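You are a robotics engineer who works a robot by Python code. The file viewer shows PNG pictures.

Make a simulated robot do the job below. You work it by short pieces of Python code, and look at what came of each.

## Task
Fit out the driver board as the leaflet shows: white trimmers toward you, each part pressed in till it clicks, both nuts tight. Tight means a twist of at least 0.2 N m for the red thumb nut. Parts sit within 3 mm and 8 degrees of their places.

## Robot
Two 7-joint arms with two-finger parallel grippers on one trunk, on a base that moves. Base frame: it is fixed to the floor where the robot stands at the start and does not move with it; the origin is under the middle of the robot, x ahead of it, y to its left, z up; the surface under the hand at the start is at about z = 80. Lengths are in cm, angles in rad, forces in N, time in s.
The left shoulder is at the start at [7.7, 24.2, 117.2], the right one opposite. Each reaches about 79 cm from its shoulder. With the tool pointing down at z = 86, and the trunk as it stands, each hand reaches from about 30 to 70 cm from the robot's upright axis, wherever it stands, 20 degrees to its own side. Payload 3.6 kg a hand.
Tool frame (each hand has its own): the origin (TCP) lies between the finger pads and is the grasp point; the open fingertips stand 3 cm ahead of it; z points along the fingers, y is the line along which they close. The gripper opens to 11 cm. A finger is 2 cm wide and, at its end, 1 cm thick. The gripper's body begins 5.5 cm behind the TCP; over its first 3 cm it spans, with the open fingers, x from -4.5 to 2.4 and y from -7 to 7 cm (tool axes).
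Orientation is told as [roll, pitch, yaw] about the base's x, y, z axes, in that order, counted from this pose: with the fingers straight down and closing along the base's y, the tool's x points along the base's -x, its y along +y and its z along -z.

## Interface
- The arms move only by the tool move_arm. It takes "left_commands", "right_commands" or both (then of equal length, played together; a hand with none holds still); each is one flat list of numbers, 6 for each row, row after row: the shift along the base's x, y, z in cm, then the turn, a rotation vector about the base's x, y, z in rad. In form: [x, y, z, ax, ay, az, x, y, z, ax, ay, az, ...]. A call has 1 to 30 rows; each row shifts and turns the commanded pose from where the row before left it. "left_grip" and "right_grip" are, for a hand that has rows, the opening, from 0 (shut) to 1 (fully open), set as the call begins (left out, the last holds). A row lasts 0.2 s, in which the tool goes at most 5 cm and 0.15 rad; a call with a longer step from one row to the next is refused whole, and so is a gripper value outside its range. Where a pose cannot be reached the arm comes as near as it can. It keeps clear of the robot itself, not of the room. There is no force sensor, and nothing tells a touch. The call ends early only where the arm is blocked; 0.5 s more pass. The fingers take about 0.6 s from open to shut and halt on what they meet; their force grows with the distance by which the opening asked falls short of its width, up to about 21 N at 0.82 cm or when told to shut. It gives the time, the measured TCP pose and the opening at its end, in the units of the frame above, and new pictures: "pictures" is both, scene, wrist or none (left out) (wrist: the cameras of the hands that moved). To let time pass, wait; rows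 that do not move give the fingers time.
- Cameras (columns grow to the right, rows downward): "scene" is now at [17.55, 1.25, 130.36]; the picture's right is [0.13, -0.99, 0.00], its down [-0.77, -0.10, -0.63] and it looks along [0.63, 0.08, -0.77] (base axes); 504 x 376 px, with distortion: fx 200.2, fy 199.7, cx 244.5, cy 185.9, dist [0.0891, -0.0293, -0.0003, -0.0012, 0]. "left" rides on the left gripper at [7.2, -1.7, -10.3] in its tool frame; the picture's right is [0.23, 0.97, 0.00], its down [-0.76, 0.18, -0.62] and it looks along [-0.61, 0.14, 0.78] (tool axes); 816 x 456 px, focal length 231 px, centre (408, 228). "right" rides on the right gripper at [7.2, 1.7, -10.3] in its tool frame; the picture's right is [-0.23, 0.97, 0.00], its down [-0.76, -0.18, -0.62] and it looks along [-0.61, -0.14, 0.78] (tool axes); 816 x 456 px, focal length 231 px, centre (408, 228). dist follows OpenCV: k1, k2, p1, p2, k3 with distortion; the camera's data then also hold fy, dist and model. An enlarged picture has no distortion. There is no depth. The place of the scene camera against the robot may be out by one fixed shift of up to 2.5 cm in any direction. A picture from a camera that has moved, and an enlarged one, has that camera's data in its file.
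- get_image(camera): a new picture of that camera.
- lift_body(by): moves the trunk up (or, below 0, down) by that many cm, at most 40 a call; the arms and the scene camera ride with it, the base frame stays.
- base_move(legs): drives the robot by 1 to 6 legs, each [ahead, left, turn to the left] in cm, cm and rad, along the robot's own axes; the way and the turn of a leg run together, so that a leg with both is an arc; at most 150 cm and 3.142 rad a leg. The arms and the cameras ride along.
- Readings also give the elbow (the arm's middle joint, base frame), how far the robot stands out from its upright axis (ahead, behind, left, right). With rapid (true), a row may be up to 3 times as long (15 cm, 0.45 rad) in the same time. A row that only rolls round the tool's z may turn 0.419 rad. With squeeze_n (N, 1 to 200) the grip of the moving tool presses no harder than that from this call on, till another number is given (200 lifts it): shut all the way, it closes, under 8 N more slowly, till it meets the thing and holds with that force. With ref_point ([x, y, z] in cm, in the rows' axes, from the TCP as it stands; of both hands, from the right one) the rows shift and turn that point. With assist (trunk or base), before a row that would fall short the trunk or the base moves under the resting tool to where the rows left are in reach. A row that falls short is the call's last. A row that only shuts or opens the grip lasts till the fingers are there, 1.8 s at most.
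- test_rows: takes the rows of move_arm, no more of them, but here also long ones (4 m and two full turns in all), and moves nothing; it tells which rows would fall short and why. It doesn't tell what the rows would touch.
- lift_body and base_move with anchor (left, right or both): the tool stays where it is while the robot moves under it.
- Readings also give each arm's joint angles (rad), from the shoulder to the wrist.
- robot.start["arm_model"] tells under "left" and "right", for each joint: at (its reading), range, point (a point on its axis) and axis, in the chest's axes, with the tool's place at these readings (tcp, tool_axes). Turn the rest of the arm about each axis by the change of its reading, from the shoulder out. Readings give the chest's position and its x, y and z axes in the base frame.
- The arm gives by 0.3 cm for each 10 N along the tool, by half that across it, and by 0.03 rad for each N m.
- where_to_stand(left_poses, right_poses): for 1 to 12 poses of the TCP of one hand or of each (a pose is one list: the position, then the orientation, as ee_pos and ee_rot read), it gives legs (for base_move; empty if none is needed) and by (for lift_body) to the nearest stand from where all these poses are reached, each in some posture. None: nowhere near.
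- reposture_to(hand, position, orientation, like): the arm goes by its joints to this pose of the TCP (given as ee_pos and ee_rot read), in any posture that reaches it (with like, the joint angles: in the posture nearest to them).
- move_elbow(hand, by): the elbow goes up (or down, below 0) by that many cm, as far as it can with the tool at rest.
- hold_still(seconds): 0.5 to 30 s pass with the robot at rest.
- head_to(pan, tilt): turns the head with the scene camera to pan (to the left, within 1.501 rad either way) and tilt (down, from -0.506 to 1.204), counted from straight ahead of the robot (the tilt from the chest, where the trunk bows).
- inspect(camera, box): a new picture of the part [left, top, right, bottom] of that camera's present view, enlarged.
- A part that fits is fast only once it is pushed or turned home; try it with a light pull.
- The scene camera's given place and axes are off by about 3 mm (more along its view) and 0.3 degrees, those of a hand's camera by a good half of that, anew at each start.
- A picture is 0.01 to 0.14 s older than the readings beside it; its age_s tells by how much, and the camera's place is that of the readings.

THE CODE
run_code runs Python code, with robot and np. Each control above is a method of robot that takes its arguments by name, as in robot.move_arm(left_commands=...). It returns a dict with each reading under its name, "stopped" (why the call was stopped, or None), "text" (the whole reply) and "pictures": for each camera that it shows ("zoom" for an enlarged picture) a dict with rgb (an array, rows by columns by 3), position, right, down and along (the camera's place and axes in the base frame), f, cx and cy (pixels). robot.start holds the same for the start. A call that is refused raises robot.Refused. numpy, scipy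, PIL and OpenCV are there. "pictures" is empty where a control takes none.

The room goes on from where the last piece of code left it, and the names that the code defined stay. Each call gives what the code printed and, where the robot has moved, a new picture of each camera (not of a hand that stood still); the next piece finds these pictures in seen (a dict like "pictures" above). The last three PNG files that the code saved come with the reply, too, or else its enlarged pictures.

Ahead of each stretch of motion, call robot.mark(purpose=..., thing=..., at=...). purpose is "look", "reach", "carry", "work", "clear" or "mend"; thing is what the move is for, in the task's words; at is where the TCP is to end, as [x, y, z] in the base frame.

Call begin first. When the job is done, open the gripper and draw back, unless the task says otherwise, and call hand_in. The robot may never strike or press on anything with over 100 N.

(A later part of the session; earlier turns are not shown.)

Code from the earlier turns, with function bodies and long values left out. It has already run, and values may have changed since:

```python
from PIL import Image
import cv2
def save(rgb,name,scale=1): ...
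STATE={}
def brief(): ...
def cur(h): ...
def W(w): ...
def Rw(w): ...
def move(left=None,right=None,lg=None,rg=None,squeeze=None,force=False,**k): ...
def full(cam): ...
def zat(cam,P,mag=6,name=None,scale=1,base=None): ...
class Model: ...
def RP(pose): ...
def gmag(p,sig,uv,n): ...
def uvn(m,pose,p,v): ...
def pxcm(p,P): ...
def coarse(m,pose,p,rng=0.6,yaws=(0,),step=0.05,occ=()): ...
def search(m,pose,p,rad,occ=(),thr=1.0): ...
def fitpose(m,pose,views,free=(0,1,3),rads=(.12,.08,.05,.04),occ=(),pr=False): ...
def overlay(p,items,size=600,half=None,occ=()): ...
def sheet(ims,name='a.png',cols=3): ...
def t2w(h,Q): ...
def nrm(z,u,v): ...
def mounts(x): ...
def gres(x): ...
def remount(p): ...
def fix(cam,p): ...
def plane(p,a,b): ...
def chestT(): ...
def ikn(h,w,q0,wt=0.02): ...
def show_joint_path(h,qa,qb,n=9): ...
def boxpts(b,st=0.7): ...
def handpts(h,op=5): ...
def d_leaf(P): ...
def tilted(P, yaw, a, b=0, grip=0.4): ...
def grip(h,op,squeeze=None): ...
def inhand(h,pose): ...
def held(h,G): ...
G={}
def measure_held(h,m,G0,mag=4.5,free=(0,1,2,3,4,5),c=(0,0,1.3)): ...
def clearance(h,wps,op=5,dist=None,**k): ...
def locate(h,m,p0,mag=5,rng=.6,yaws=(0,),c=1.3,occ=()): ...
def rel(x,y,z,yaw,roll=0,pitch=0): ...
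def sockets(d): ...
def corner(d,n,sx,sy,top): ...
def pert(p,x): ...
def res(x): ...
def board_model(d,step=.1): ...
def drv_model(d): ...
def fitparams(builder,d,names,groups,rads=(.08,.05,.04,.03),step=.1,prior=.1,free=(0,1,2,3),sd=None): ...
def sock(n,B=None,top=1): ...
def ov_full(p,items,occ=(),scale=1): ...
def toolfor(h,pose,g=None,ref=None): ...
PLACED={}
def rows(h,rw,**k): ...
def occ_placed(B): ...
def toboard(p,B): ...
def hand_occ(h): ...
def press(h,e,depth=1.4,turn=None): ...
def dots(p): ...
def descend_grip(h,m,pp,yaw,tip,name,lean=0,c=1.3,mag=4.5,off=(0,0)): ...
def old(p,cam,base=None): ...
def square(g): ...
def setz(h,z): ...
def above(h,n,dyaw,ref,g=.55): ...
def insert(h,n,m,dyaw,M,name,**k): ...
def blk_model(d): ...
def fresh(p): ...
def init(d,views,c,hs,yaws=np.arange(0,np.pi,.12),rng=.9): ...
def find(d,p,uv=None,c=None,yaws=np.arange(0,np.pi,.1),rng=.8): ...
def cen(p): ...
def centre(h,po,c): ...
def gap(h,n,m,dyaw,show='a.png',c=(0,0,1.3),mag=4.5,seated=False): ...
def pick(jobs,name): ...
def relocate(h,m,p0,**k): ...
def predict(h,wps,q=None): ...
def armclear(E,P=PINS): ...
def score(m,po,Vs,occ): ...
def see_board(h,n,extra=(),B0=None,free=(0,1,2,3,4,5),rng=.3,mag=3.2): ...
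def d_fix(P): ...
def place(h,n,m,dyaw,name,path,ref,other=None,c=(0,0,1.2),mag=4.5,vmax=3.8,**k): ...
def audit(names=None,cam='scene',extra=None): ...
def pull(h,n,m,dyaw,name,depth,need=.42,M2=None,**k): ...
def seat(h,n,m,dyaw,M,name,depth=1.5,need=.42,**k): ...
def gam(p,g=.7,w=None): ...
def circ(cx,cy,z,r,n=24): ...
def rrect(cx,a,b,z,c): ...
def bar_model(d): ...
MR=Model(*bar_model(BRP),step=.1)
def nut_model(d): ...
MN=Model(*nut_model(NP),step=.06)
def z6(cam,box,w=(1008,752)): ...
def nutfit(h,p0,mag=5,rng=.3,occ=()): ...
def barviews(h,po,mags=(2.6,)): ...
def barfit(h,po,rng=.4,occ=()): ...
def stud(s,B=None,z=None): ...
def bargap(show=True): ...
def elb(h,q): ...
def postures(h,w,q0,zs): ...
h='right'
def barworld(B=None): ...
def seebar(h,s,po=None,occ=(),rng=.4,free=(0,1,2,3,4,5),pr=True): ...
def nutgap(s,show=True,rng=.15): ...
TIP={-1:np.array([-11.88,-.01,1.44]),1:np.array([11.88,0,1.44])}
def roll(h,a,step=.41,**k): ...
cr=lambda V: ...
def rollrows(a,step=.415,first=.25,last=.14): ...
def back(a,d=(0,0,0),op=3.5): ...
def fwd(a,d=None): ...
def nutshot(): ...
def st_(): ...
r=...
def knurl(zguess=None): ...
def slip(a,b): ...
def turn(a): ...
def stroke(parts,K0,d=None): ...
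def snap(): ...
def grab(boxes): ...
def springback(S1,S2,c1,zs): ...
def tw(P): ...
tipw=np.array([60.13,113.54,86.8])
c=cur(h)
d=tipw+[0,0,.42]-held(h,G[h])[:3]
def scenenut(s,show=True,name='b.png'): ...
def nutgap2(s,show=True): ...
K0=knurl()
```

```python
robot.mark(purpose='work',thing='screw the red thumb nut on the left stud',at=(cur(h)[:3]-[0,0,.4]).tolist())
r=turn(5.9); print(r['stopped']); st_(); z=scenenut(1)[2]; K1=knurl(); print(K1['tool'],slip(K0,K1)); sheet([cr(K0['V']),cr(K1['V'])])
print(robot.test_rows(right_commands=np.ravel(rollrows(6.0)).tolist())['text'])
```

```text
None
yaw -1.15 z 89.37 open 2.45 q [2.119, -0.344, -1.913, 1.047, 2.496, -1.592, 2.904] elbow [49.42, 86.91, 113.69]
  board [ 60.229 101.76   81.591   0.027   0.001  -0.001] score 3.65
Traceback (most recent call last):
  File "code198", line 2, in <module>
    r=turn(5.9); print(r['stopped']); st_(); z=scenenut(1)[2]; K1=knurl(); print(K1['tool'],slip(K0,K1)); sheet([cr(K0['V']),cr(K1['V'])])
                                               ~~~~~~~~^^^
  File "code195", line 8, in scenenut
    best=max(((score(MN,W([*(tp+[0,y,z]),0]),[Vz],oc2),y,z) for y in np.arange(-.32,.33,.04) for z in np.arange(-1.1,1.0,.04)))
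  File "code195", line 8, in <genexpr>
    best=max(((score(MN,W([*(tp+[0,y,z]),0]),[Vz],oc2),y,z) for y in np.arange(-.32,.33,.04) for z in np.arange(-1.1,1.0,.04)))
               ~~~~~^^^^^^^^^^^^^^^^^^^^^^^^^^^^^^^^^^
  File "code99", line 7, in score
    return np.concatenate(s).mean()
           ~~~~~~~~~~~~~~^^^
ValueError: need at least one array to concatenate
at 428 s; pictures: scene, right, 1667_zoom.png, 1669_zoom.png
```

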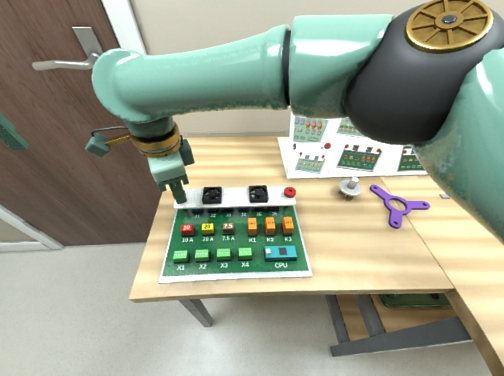

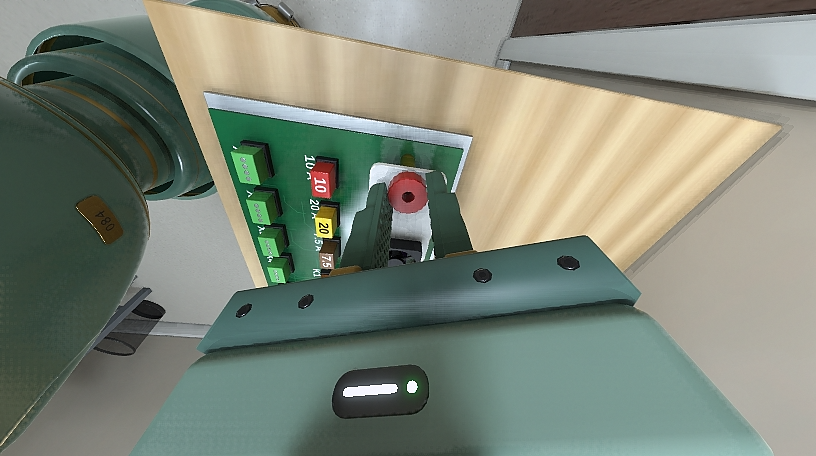

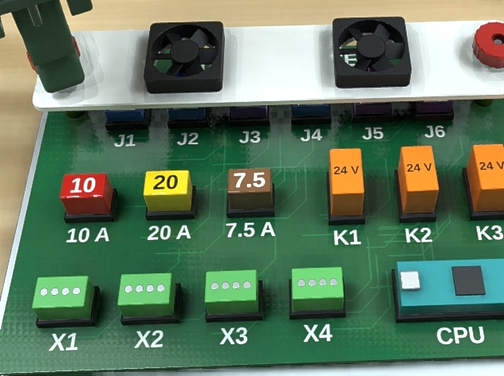

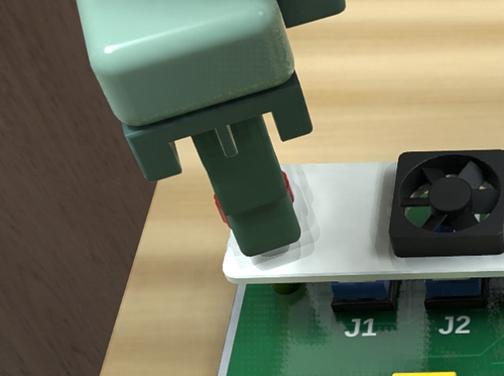

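```python
K1=knurl(); print(K1['tool'],slip(K0,K1)); sheet([cr(K0['V']),cr(K1['V'])])
print(robot.test_rows(right_commands=np.ravel(rollrows(6.0)).tolist())['text'])
```

```text
[ 0.    -0.031  3.346] (np.float64(-0.03), np.float64(0.94), np.float64(0.83))
every row is in reach
at 428 s; pictures: scene, a.png
```

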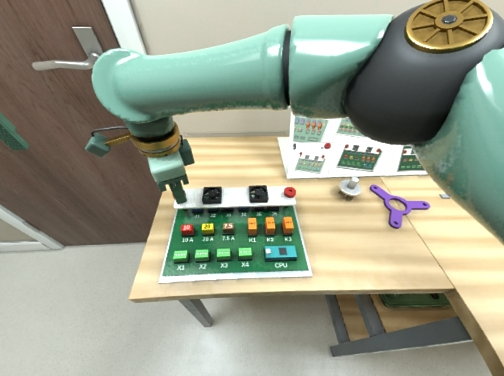

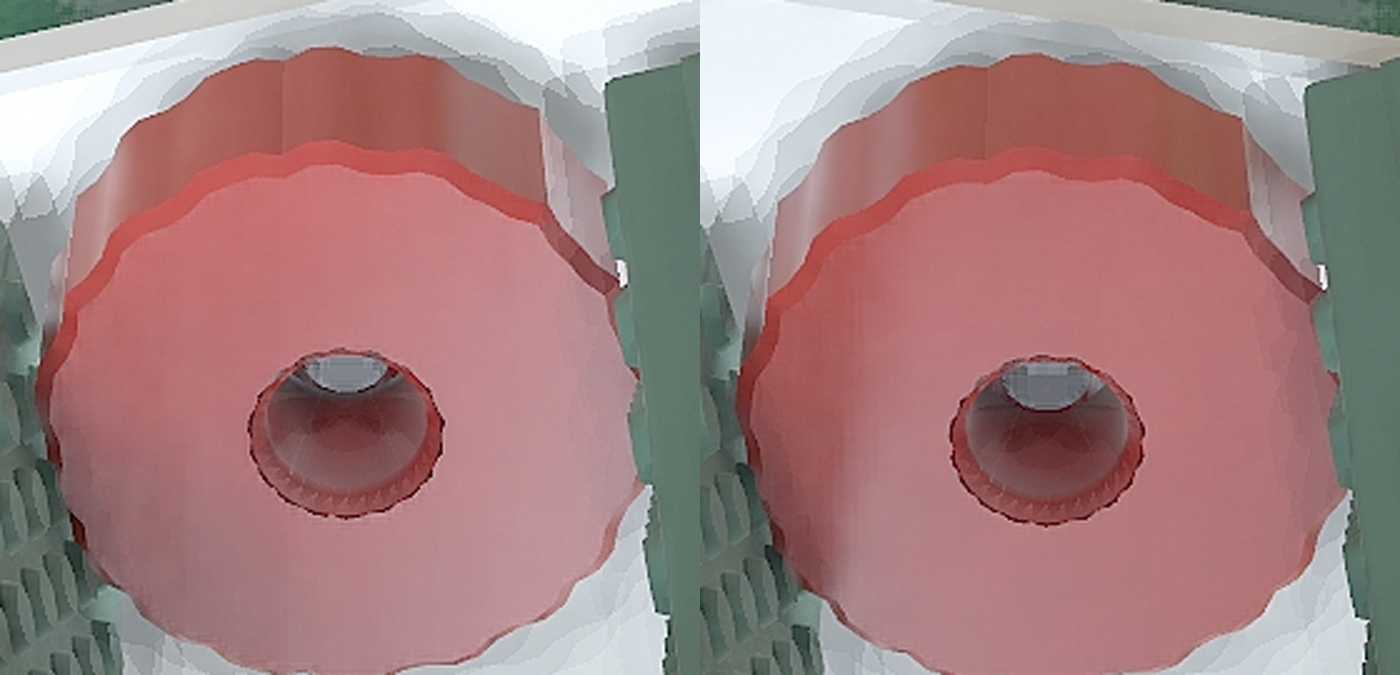

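```python
ims=[]; Kp=K1
for i in range(3):
    r=back(6.0,(0,0,-.05 if i==0 else -.09)); Kb=knurl(); st_(); t_=Kb['tool']; print('  nut in tool',t_.round(3)); z=scenenut(1)[2]
    e=Rw(cur(h))@np.array([t_[0]-.01,t_[1]+.03,0]); 
    if np.linalg.norm(e)>.3 or not 2.95<t_[2]<3.45 or r['stopped']: print('CHECK'); break
    r=fwd(6.0,(e[0]*.7,e[1]*.7,0) if np.linalg.norm(e)>.06 else None); Kf=knurl(); st_(); print('  slip',slip(Kb,Kf),'tip',Kf['tip']); ims.append(cv2.resize(cr(Kf['V']),(470,450)))
    if r['stopped'] or slip(Kb,Kf)[1]<.6: print('lags'); break
sheet(ims)
```

```text
yaw 4.86 z 89.26 open 3.47 q [1.611, -0.365, -1.173, 1.037, 1.998, -2.354, -2.691] elbow [49.63, 87.35, 101.14]
  nut in tool [-0.042 -0.052  3.135]
  board [ 60.233 101.751  81.583   0.027   0.001  -0.   ] score 3.66
scene: nut - tip (x fixed) [ 0.    -0.023 -0.473]
yaw -1.15 z 89.25 open 2.5 q [2.119, -0.346, -1.913, 1.049, 2.492, -1.595, 2.916] elbow [49.5, 86.91, 113.44]
  slip (np.float64(-0.01), np.float64(0.93), np.float64(0.91)) tip -0.5099999999999999
yaw 4.86 z 89.14 open 3.5 q [1.606, -0.365, -1.171, 1.038, 1.993, -2.353, -2.697] elbow [49.78, 87.18, 101.53]
  nut in tool [-0.069 -0.058  3.106]
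  board [ 60.235 101.757  81.576   0.027   0.001  -0.   ] score 3.65
scene: nut - tip (x fixed) [ 0.    -0.021 -0.572]
yaw -1.15 z 88.97 open 2.49 q [2.108, -0.346, -1.904, 1.042, 2.491, -1.606, 2.913] elbow [49.56, 86.87, 113.43]
  slip (np.float64(-0.02), np.float64(0.93), np.float64(0.79)) tip -0.4149999999999998
yaw 4.86 z 89.00 open 3.47 q [1.597, -0.363, -1.159, 1.044, 1.988, -2.365, -2.69] elbow [49.89, 87.34, 101.31]
  nut in tool [-0.011 -0.035  3.127]
  board [ 60.232 101.76   81.583   0.027   0.001   0.   ] score 3.67
scene: nut - tip (x fixed) [ 0.    -0.032 -0.647]
yaw -1.15 z 88.92 open 2.5 q [2.128, -0.349, -1.939, 1.047, 2.512, -1.569, 2.889] elbow [49.33, 86.94, 113.72]
  slip (np.float64(0.02), np.float64(0.89), np.float64(0.79)) tip -0.3149999999999997
at 453 s; pictures: scene, right, b.png, a.png
```

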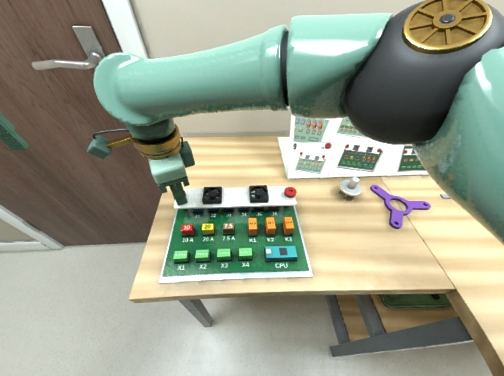

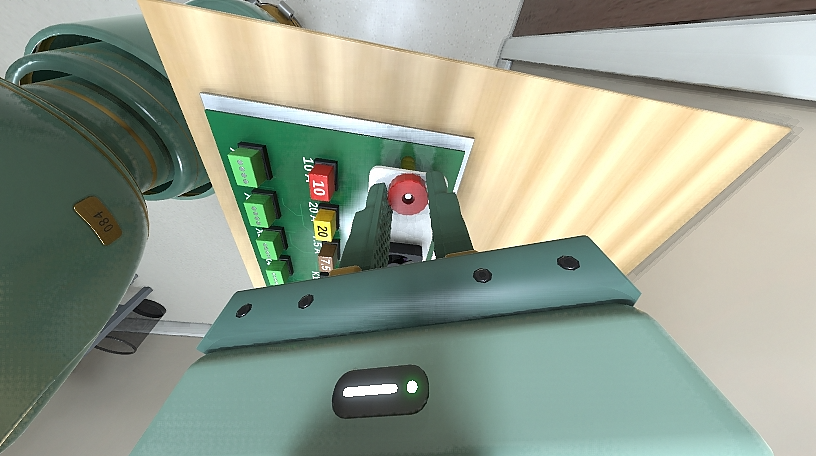

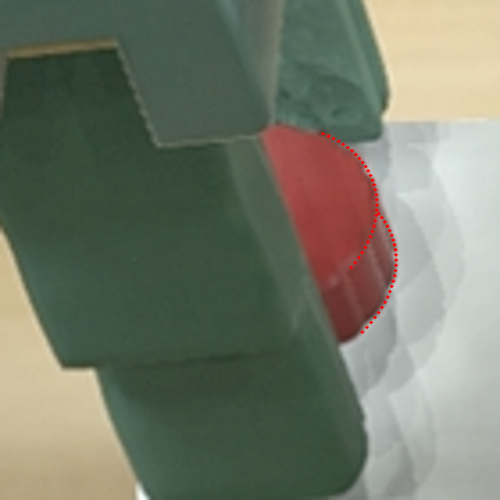

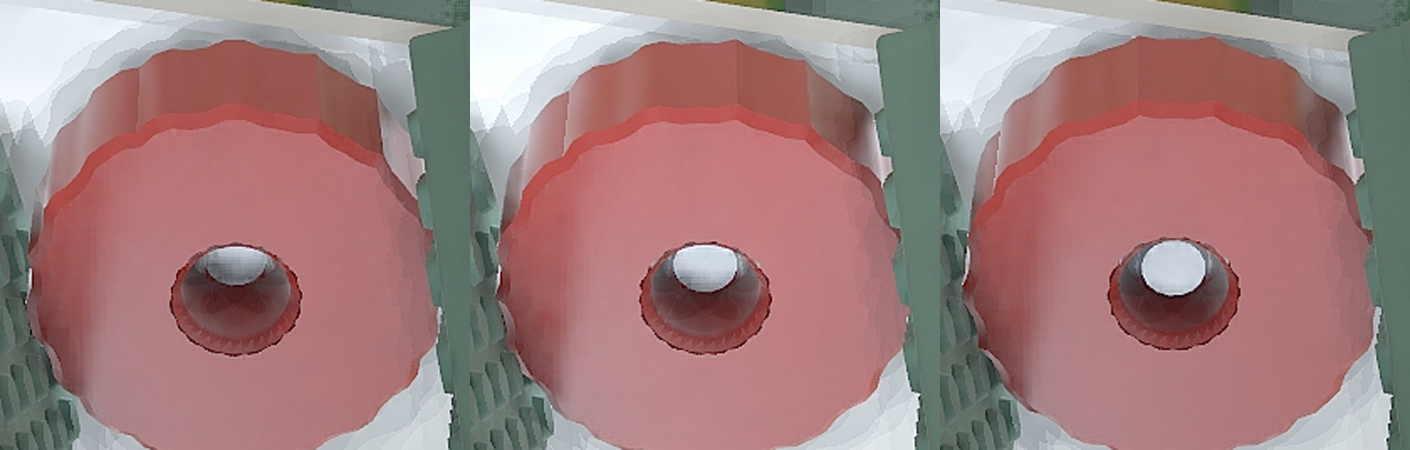

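```python
r=back(3.3); Kb=knurl(); st_(); t_=Kb['tool']; print(t_.round(3),Kb['tip'])
e=Rw(cur(h))@np.array([t_[0]-.01,t_[1]+.03,0]); print(e)
if np.linalg.norm(e)<.3:
    r=fwd(2.3,(e[0]*.7,e[1]*.7,0) if np.linalg.norm(e)>.06 else None); Kf=knurl(); st_(); print(slip(Kb,Kf),Kf['tip'],Kf['tool'])
    sheet([cr(Kb['V']),cr(Kf['V'])])
```

```text
yaw 2.16 z 89.08 open 3.52 q [1.735, -0.323, -1.37, 1.033, 2.103, -2.129, -0.096] elbow [50.38, 86.54, 104.58]
[-0.112 -0.069  3.196] -0.2799999999999997
[-0.035  0.123  0.   ]
yaw -0.15 z 89.11 open 2.5 q [1.984, -0.314, -1.735, 1.047, 2.337, -1.751, 2.019] elbow [50.26, 86.15, 110.57]
(np.float64(0.0), np.float64(0.79), np.float64(0.79)) -0.2599999999999997 [-0.168 -0.031  3.248]
at 458 s; pictures: scene, right, a.png
```

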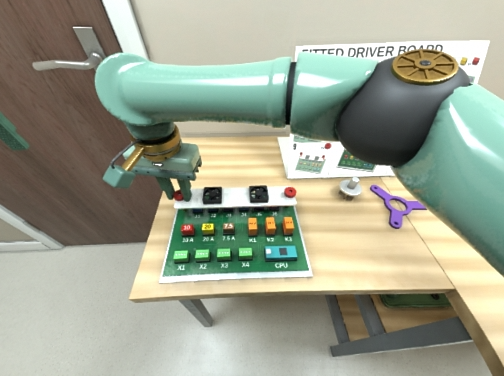

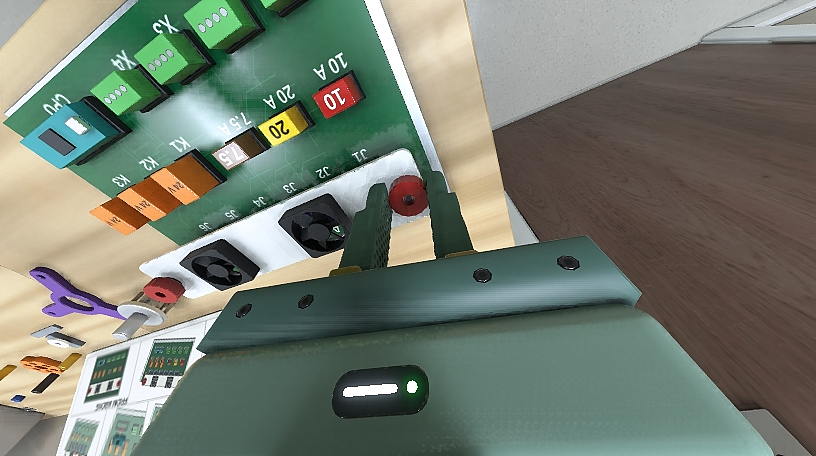

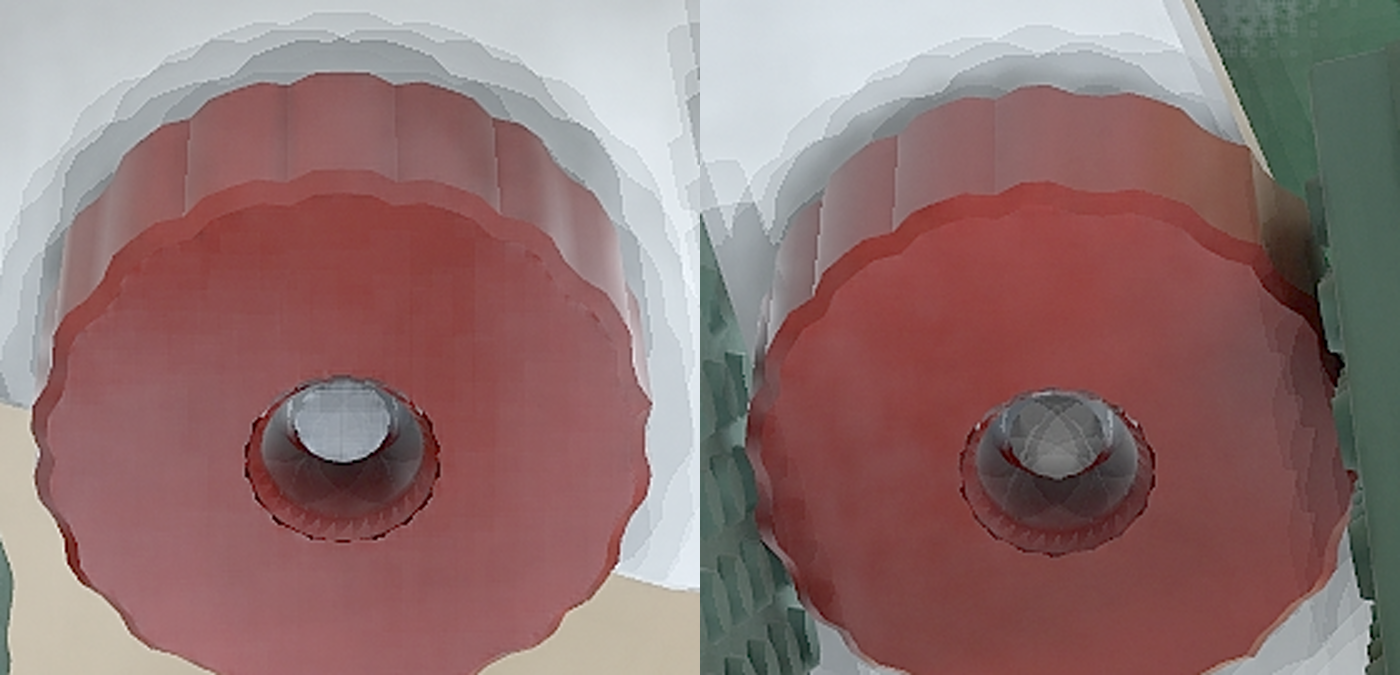

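```python
BX=[[100,10,304,124],[10,90,214,204],[200,70,404,184],[130,190,334,304],[10,250,214,364]]
Fs=full('scene'); A0=zat('scene',stud(1),6,base=Fs)
rows(h,[[0,0,0,0,0,-a] for a in(.05,.05,.035,.02,.01,.005)])
Kg=knurl(); st_(); print(slip(Kf,Kg),Kg['tip'])
Fs=full('scene'); A1=zat('scene',stud(1),6,base=Fs)
S1=grab(BX); c1=cur(h).copy()
sheet([cr(Kf['V']),cr(Kg['V'])]); sheet([cv2.resize(gam(A)[128:268,172:332],None,fx=4,fy=4,interpolation=cv2.INTER_CUBIC) for A in(A0,A1)],'b.png')
```

```text
yaw -0.31 z 89.11 open 2.45 q [2.019, -0.323, -1.785, 1.04, 2.381, -1.705, 2.143] elbow [50.32, 86.48, 111.47]
(np.float64(0.14), np.float64(0.76), np.float64(-0.61)) -0.2699999999999997
at 460 s; pictures: scene, right, a.png, b.png
```

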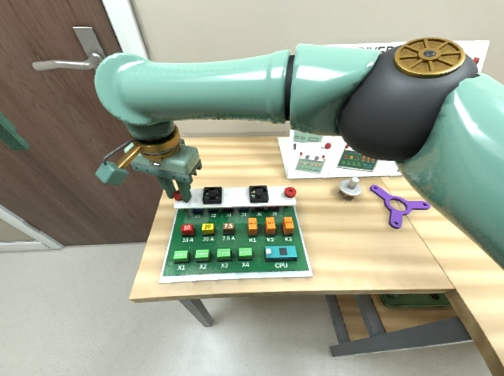

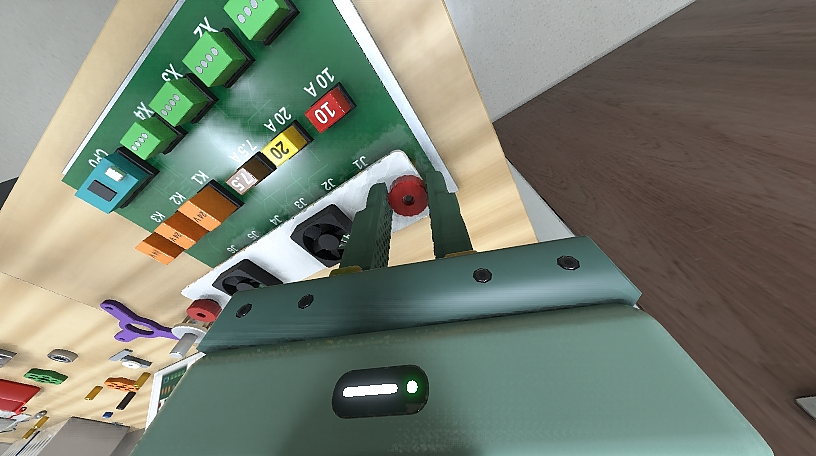

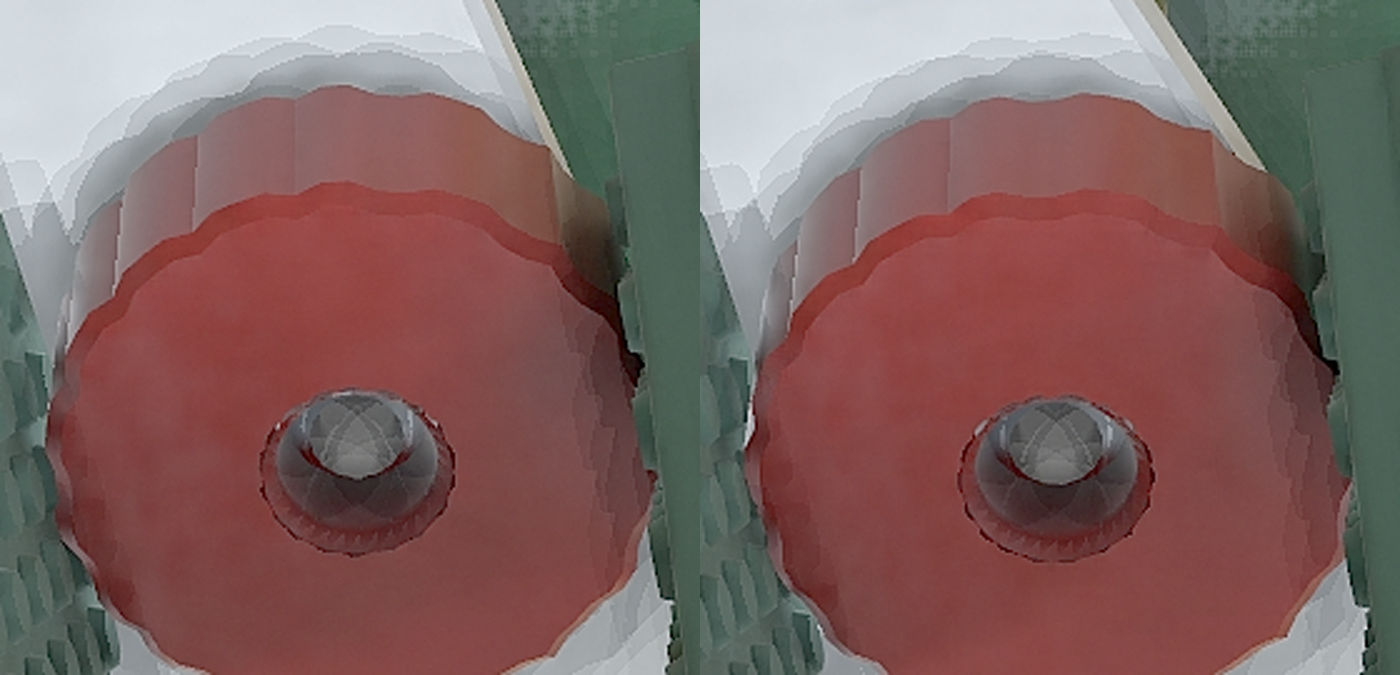

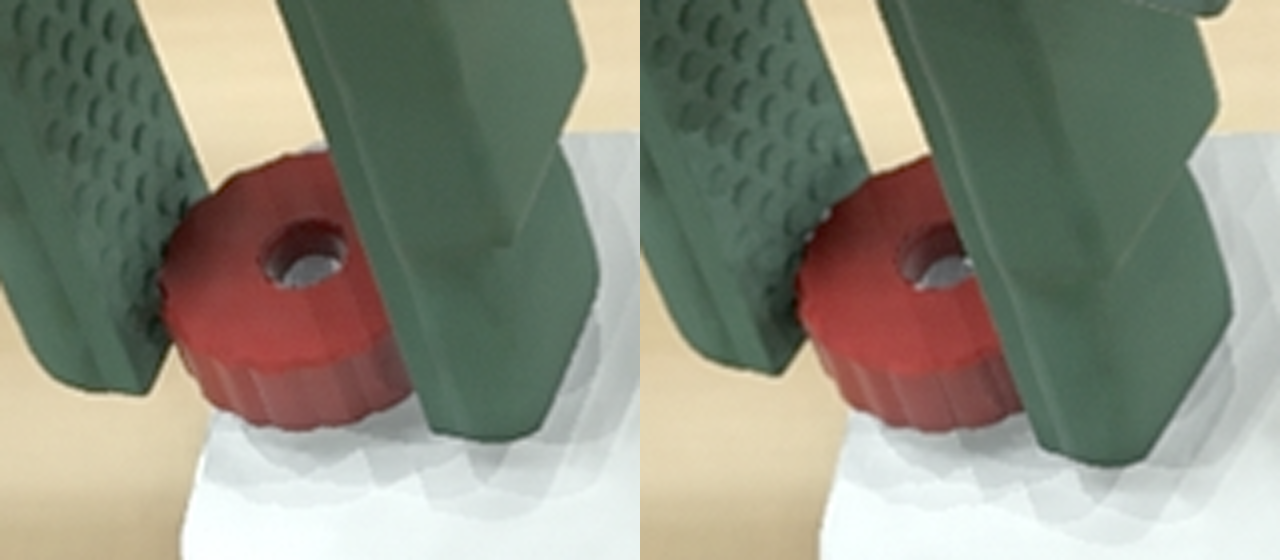

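```python
robot.mark(purpose='clear',thing='red thumb nut on the left stud',at=[58,76,103])
grip('right',4.2)
S2=grab(BX); c2=cur(h).copy(); print(c1,c2)
springback(S1,S2,c1,[83,83,83,84,80.2])
Kh=knurl(); print(slip(Kg,Kh),Kh['tip'],Kh['tool'],Kg['tool'])
Fs=full('scene'); A2=zat('scene',stud(1),6,base=Fs)
sheet([cv2.resize(gam(A)[128:268,172:332],None,fx=3,fy=3,interpolation=cv2.INTER_CUBIC) for A in(A0,A1,A2)],'b.png')
```

```text
[ 60.11  113.61   89.11   -0.306   0.006   0.005] [ 60.08  113.58   89.22   -0.319   0.007   0.006]
n 170 med 0.14 shift [-0.041  0.01   0.092] turn [-0.0003, 0.0007, -0.0125] -> torque 0.42
(np.float64(0.01), np.float64(0.98), np.float64(0.97)) -0.24499999999999966 [-0.192 -0.025  3.3  ] [-0.171 -0.032  3.246]
at 461 s; pictures: scene, right, b.png
```

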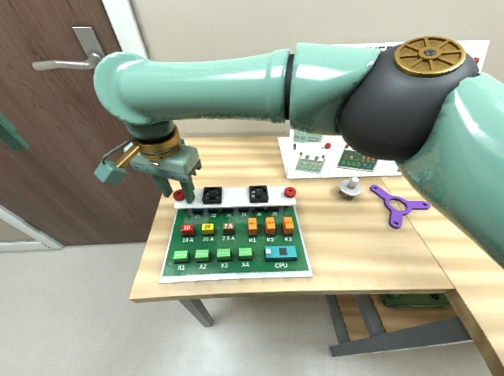

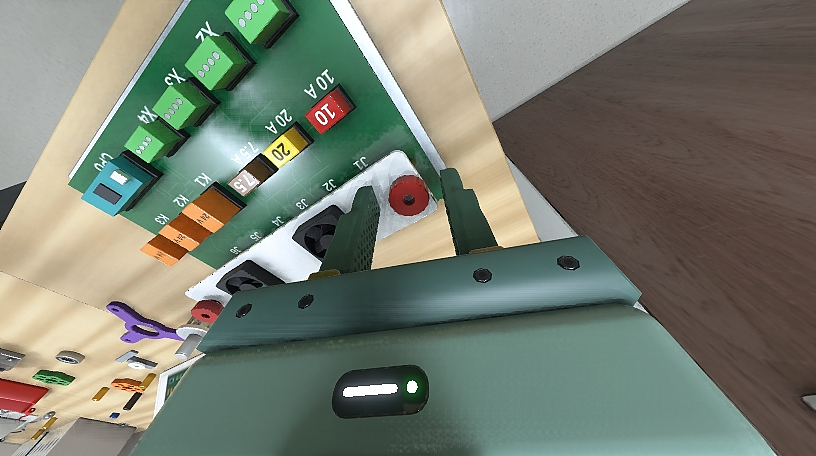

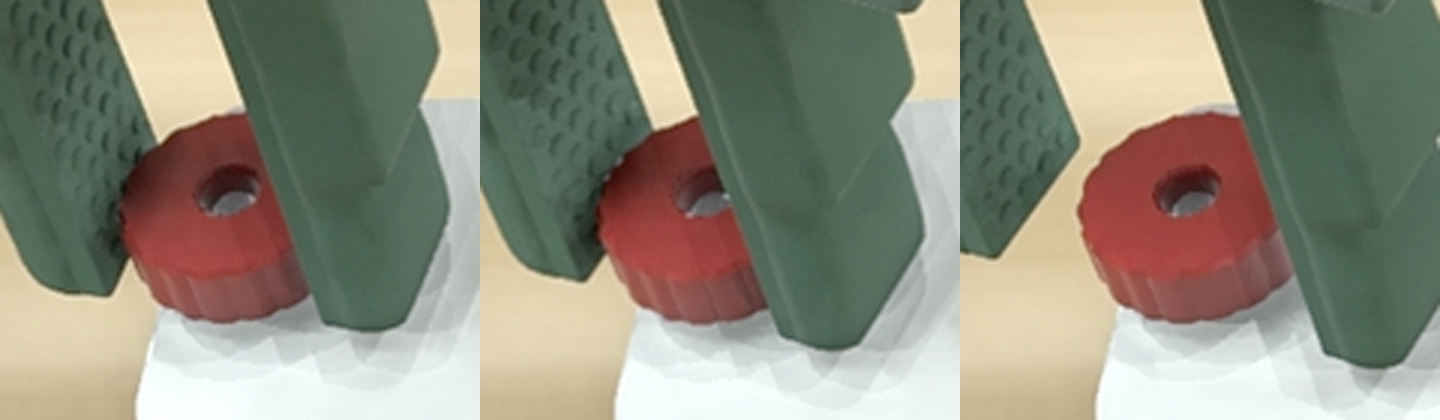

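```python
print(Kb['yaw'],Kf['yaw'],Kg['yaw'])
c=cur(h); tgt=W([60.97,89.72,89.1,.6])
robot.mark(purpose='reach',thing='red thumb nut on the right stud',at=tgt[:3].tolist())
move(right=[(c[0],c[1],c[2]+2.6,c[3]),(60.4,106,93.6,0),(60.85,93,93.6,.5),(tgt[0],tgt[1],91.6,.6),tgt],vmax=3.2)
KZ=[3.15]; Ka=knurl(); st_(); print(Ka['tool'],Ka['tip']); save(cr(Ka['V']),'a.png')
```

```text
2.156 -0.15 -0.306
check 11 rows: every row is in reach
yaw 0.61 z 89.06 open 4.26 q [1.892, 0.461, -1.585, 1.796, 2.222, -1.908, 1.337] elbow [51.08, 62.52, 108.38]
[-0.054  0.125  3.322] -0.23999999999999966
at 464 s; pictures: scene, right, a.png
```

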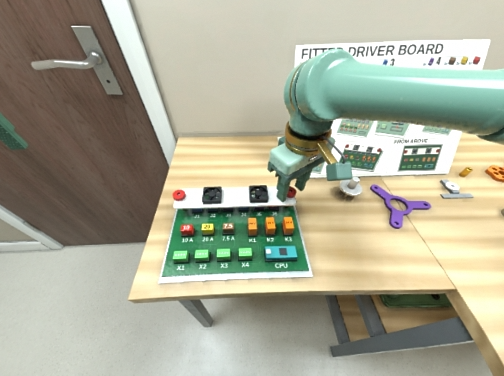

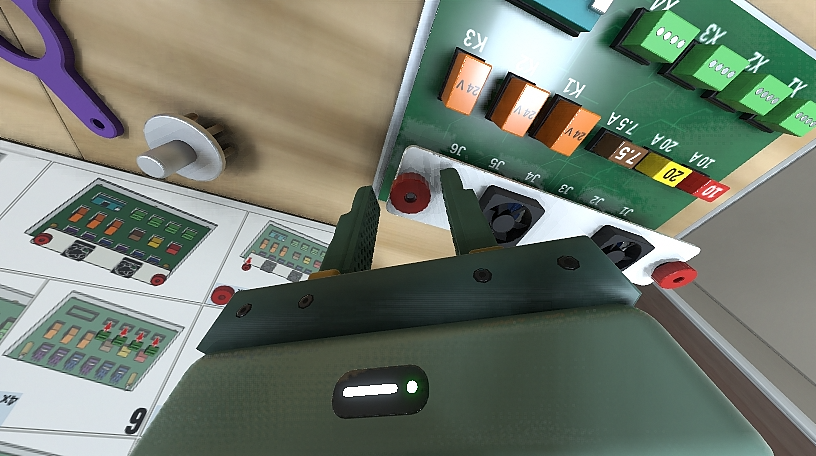

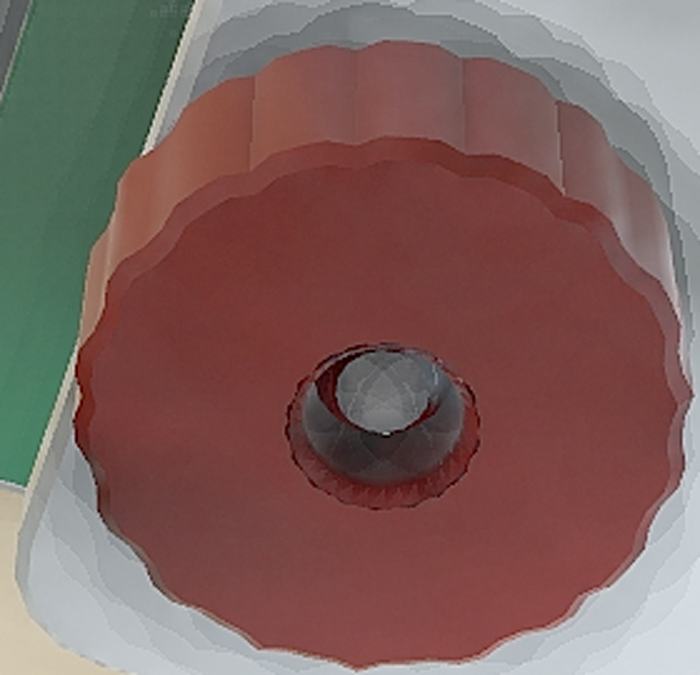

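```python
Fr=full('right'); save(gam(zat('right',stud(1,z=4.3),6,base=Fr),.6),'c.png',1.5)
d=Rw(cur(h))@np.array([-.06,.15,.1])
robot.mark(purpose='work',thing='final twist on the red thumb nut on the right stud',at=(cur(h)[:3]+d).tolist())
rows(h,[list(d)]+[[0,0,0]]*2,right_grip=0)
Kf=knurl(); print(STATE['right_opening'],Kf['tool'],slip(Ka,Kf))
rows(h,[[0,0,0,0,0,-a] for a in(.05,.05,.035,.02,.01,.005)])
Kg=knurl(); print(Kf['yaw'],Kg['yaw'],slip(Kf,Kg),Kg['tip'],STATE['right_opening'])
BX=[[440,20,644,134],[590,30,794,144],[500,130,704,244],[60,70,264,184],[10,190,214,304]]
S1=grab(BX); c1=cur(h).copy(); sheet([cr(Kf['V']),cr(Kg['V'])])
```

```text
2.49 [-0.109 -0.02   3.317] (np.float64(0.01), np.float64(0.95), np.float64(0.93))
0.606 0.441 (np.float64(0.16), np.float64(0.9), np.float64(-0.49)) -0.25499999999999967 2.52
at 466 s; pictures: scene, right, c.png, a.png
```

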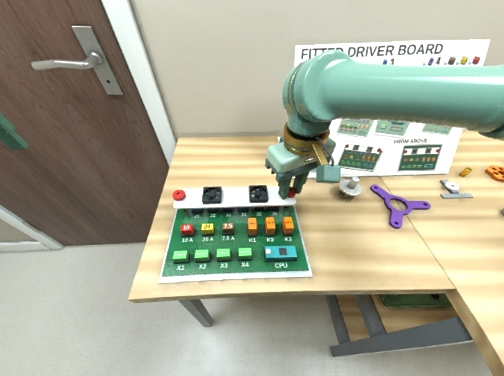

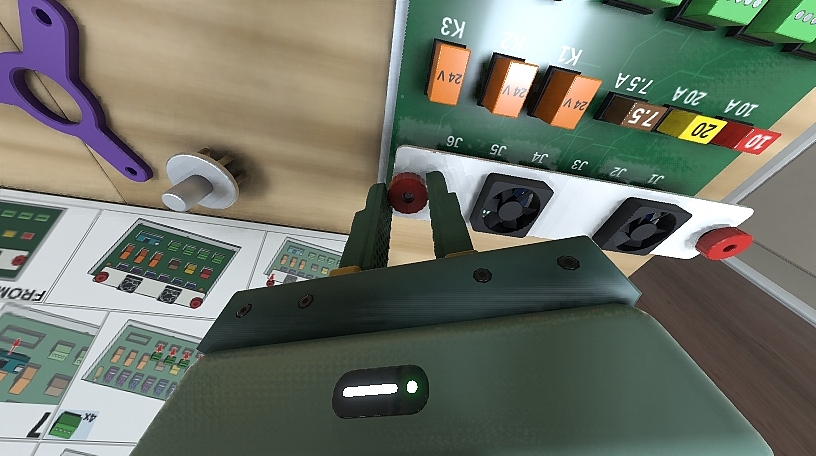

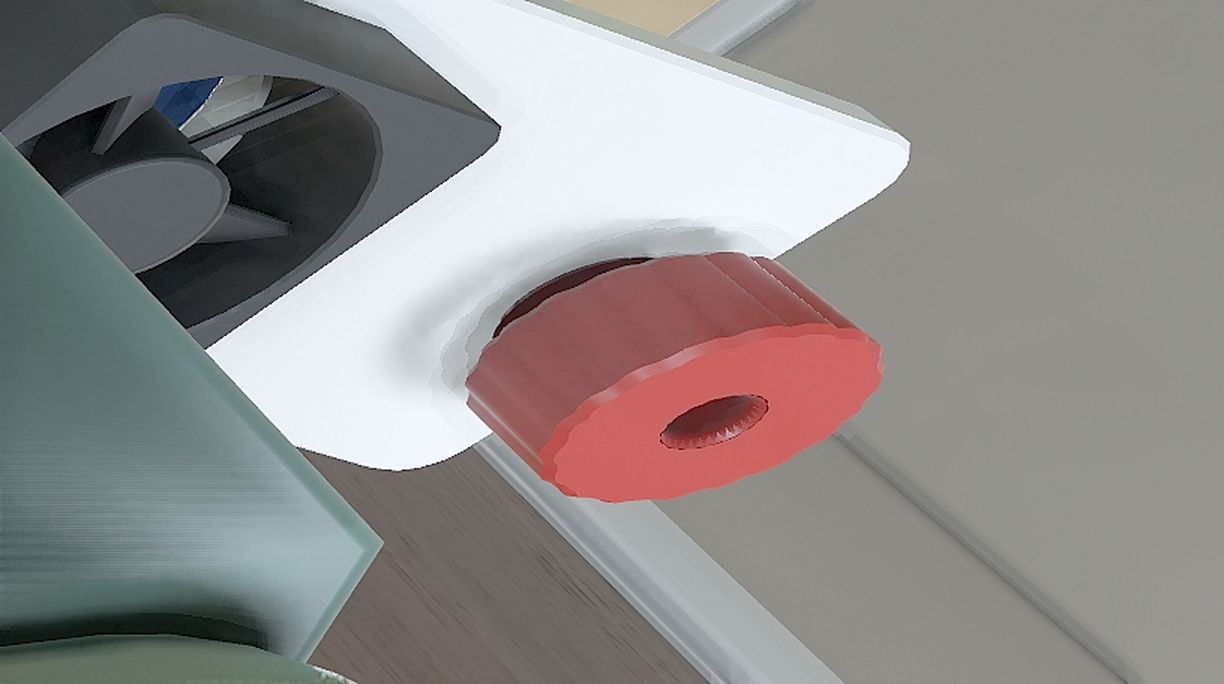

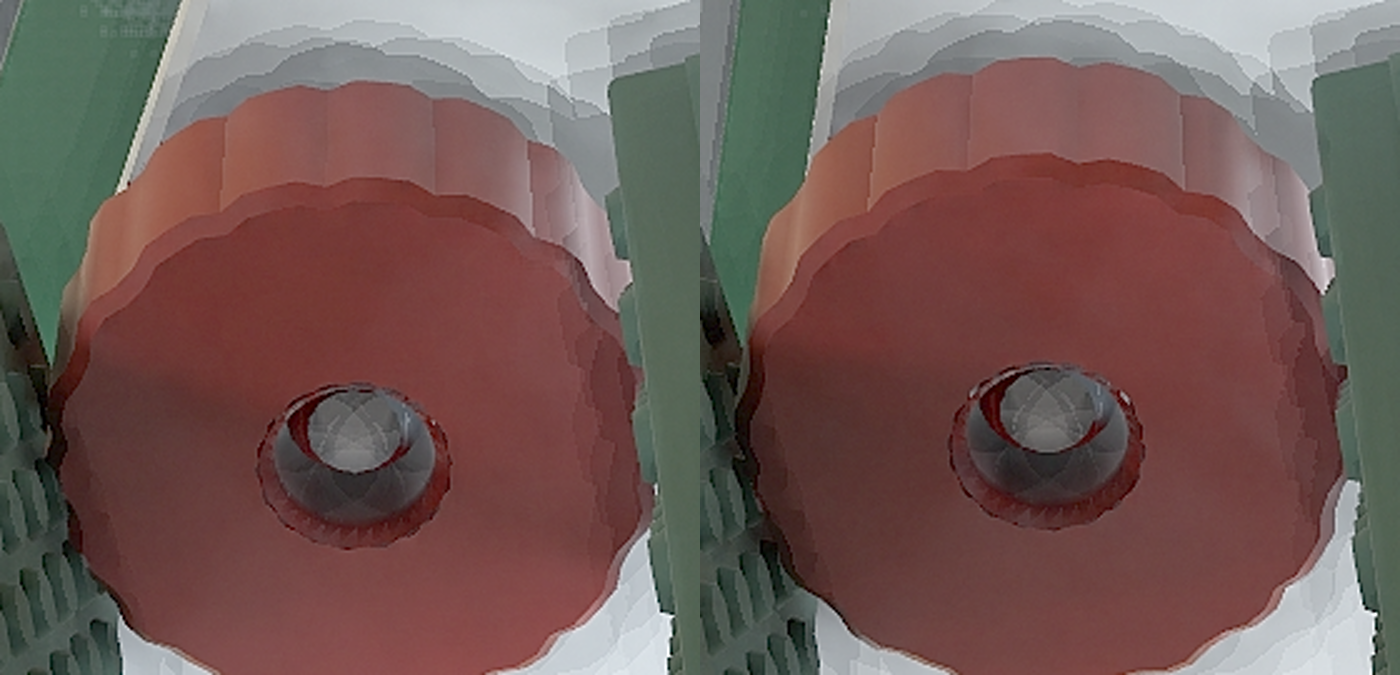

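```python
robot.mark(purpose='clear',thing='red thumb nut on the right stud',at=[52,74,103])
grip('right',4.6)
S2=grab(BX); c2=cur(h).copy(); print(c1,c2)
springback(S1,S2,c1,[83,83,83,82,84])
```

```text
[60.99  89.86  89.09   0.441 -0.005 -0.005] [60.85  89.73  88.84   0.432 -0.005 -0.007]
n 70 med 0.35 shift [-0.094  0.029 -0.225] turn [0.003, -0.002, -0.0115] -> torque 0.38
at 467 s; pictures: scene, right, 1759_zoom.png, 1760_zoom.png, 1761_zoom.png
```

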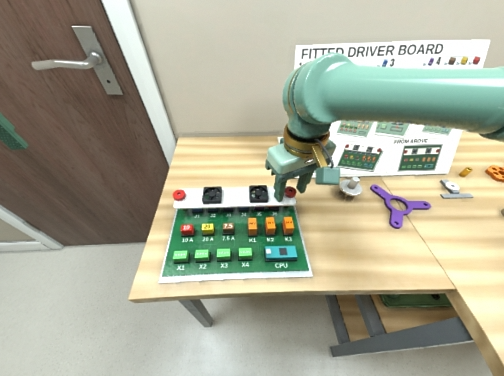

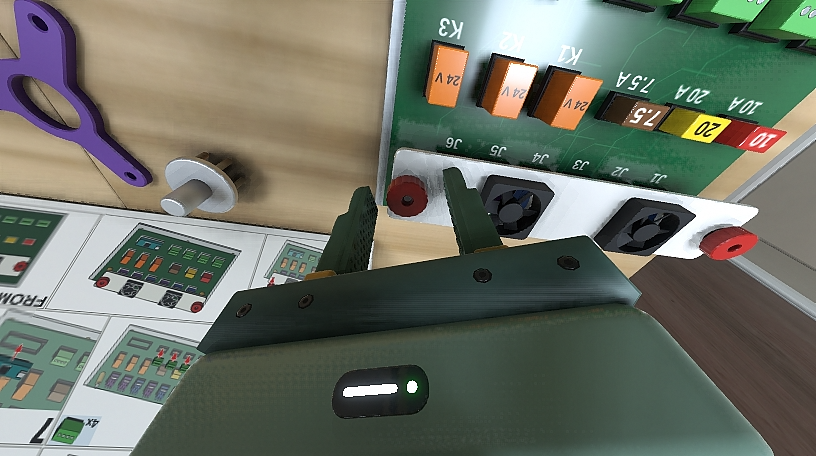

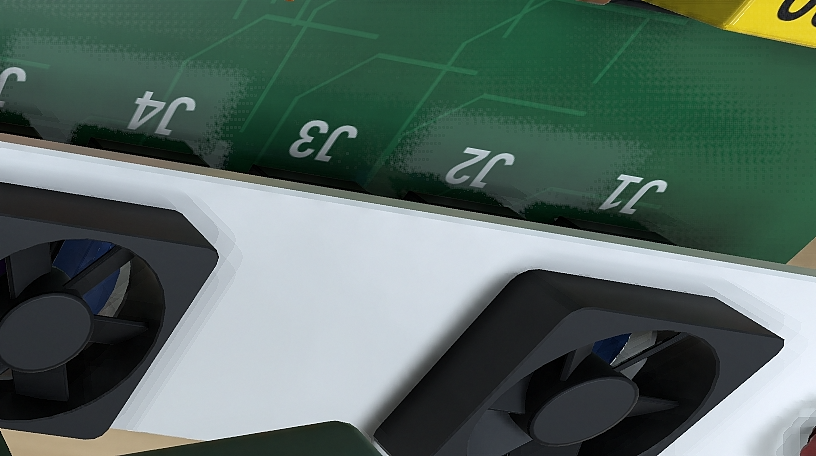

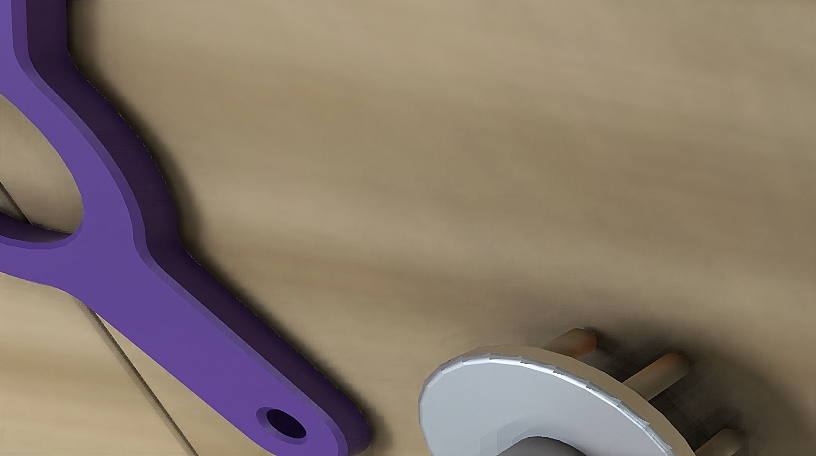

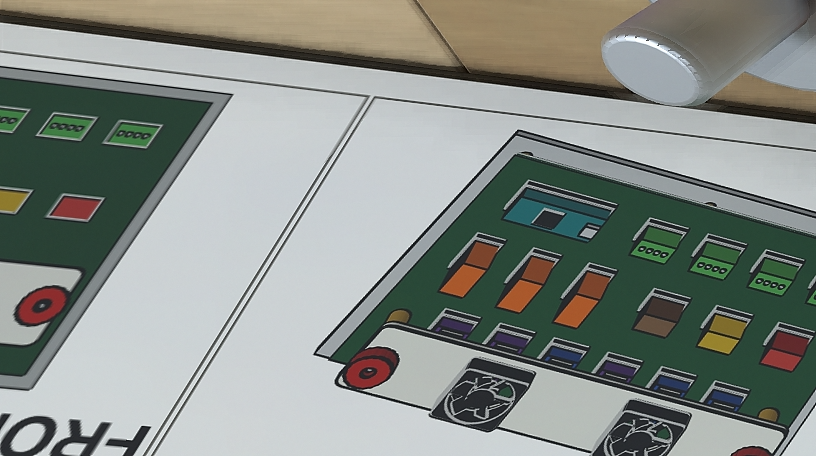

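```python
c=cur(h)
move(right=[(c[0],c[1],c[2]+3.5,c[3]),(58.5,84,98,.45),(54,72,103,.45)],vmax=3.8); brief()
audit([n for n in PLACED if not n.startswith('J')])
scenenut_ok=[]
oc=[hand_occ('right'),hand_occ('left')]
Bs,_,_=see_board('scene','F3',oc+[(MR.boxes,barworld())],rng=.6,mag=5)
for s in(1,-1):
    tp=stud(s,Bs); Vz=zat('scene',tp,6); p=fitpose(MN,W([*(tp+[0,0,-.77]),0]),[Vz],free=(1,2),rads=(.1,.06,.05)); print('nut',s,(p[:3]-tp).round(3))
Vz=[zat('scene',stud(s,Bs,4)+[0,-s*3.5,0],6) for s in(1,-1)]; q=fitpose(MR,barworld(Bs),Vz,free=(0,1,3),rads=(.12,.08,.05)); print('bar - place',(q-barworld(Bs)).round(3))
Image.fromarray(z6('scene',[152,172,322,299],(1200,896))).save('b.png')
save(full('scene')['rgb'],'c.png',2)
```

```text
check 8 rows: every row is in reach
t 469.1 base [10.36, 98.33, -0.006] chest [20.08, 98.24, 107.3] pitch 0.272 out [51.1, 30.7, 59.6, 55.9]
  left [55.95, 134.34, 102.03] [0.002, 0.002, -1.449] open 6.61 q [2.382, 1.241, -1.733, 1.951, 2.712, -2.311, 0.14] elb [33.8, 150.77, 112.99]
  right [53.98, 71.99, 102.87] [0.004, 0.004, 0.449] open 4.59 q [2.342, 1.026, -1.641, 2.072, 2.751, -2.192, 1.389] elb [37.78, 48.75, 115.58]
  board [ 60.237 101.756  81.592   0.027   0.001  -0.001] score 3.11
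plug bottom above board: {'F1': 0.04, 'F2': 0.09, 'F3': 0.04, 'K1': 0.13, 'K2': 0.16, 'K3': 0.11, 'X2': 0.07, 'X3': 0.07, 'X1': 0.01, 'X4': 0.09, 'CPU': 0.16}
  board [ 60.235 101.756  81.583   0.027   0.001   0.   ] score 3.65
nut 1 [ 0.    -0.042 -0.766]
nut -1 [ 0.     0.05  -0.763]
bar - place [ 0.024 -0.022  0.    -0.     0.     0.   ]
at 469 s; pictures: scene, right, a.png, b.png, c.png
```

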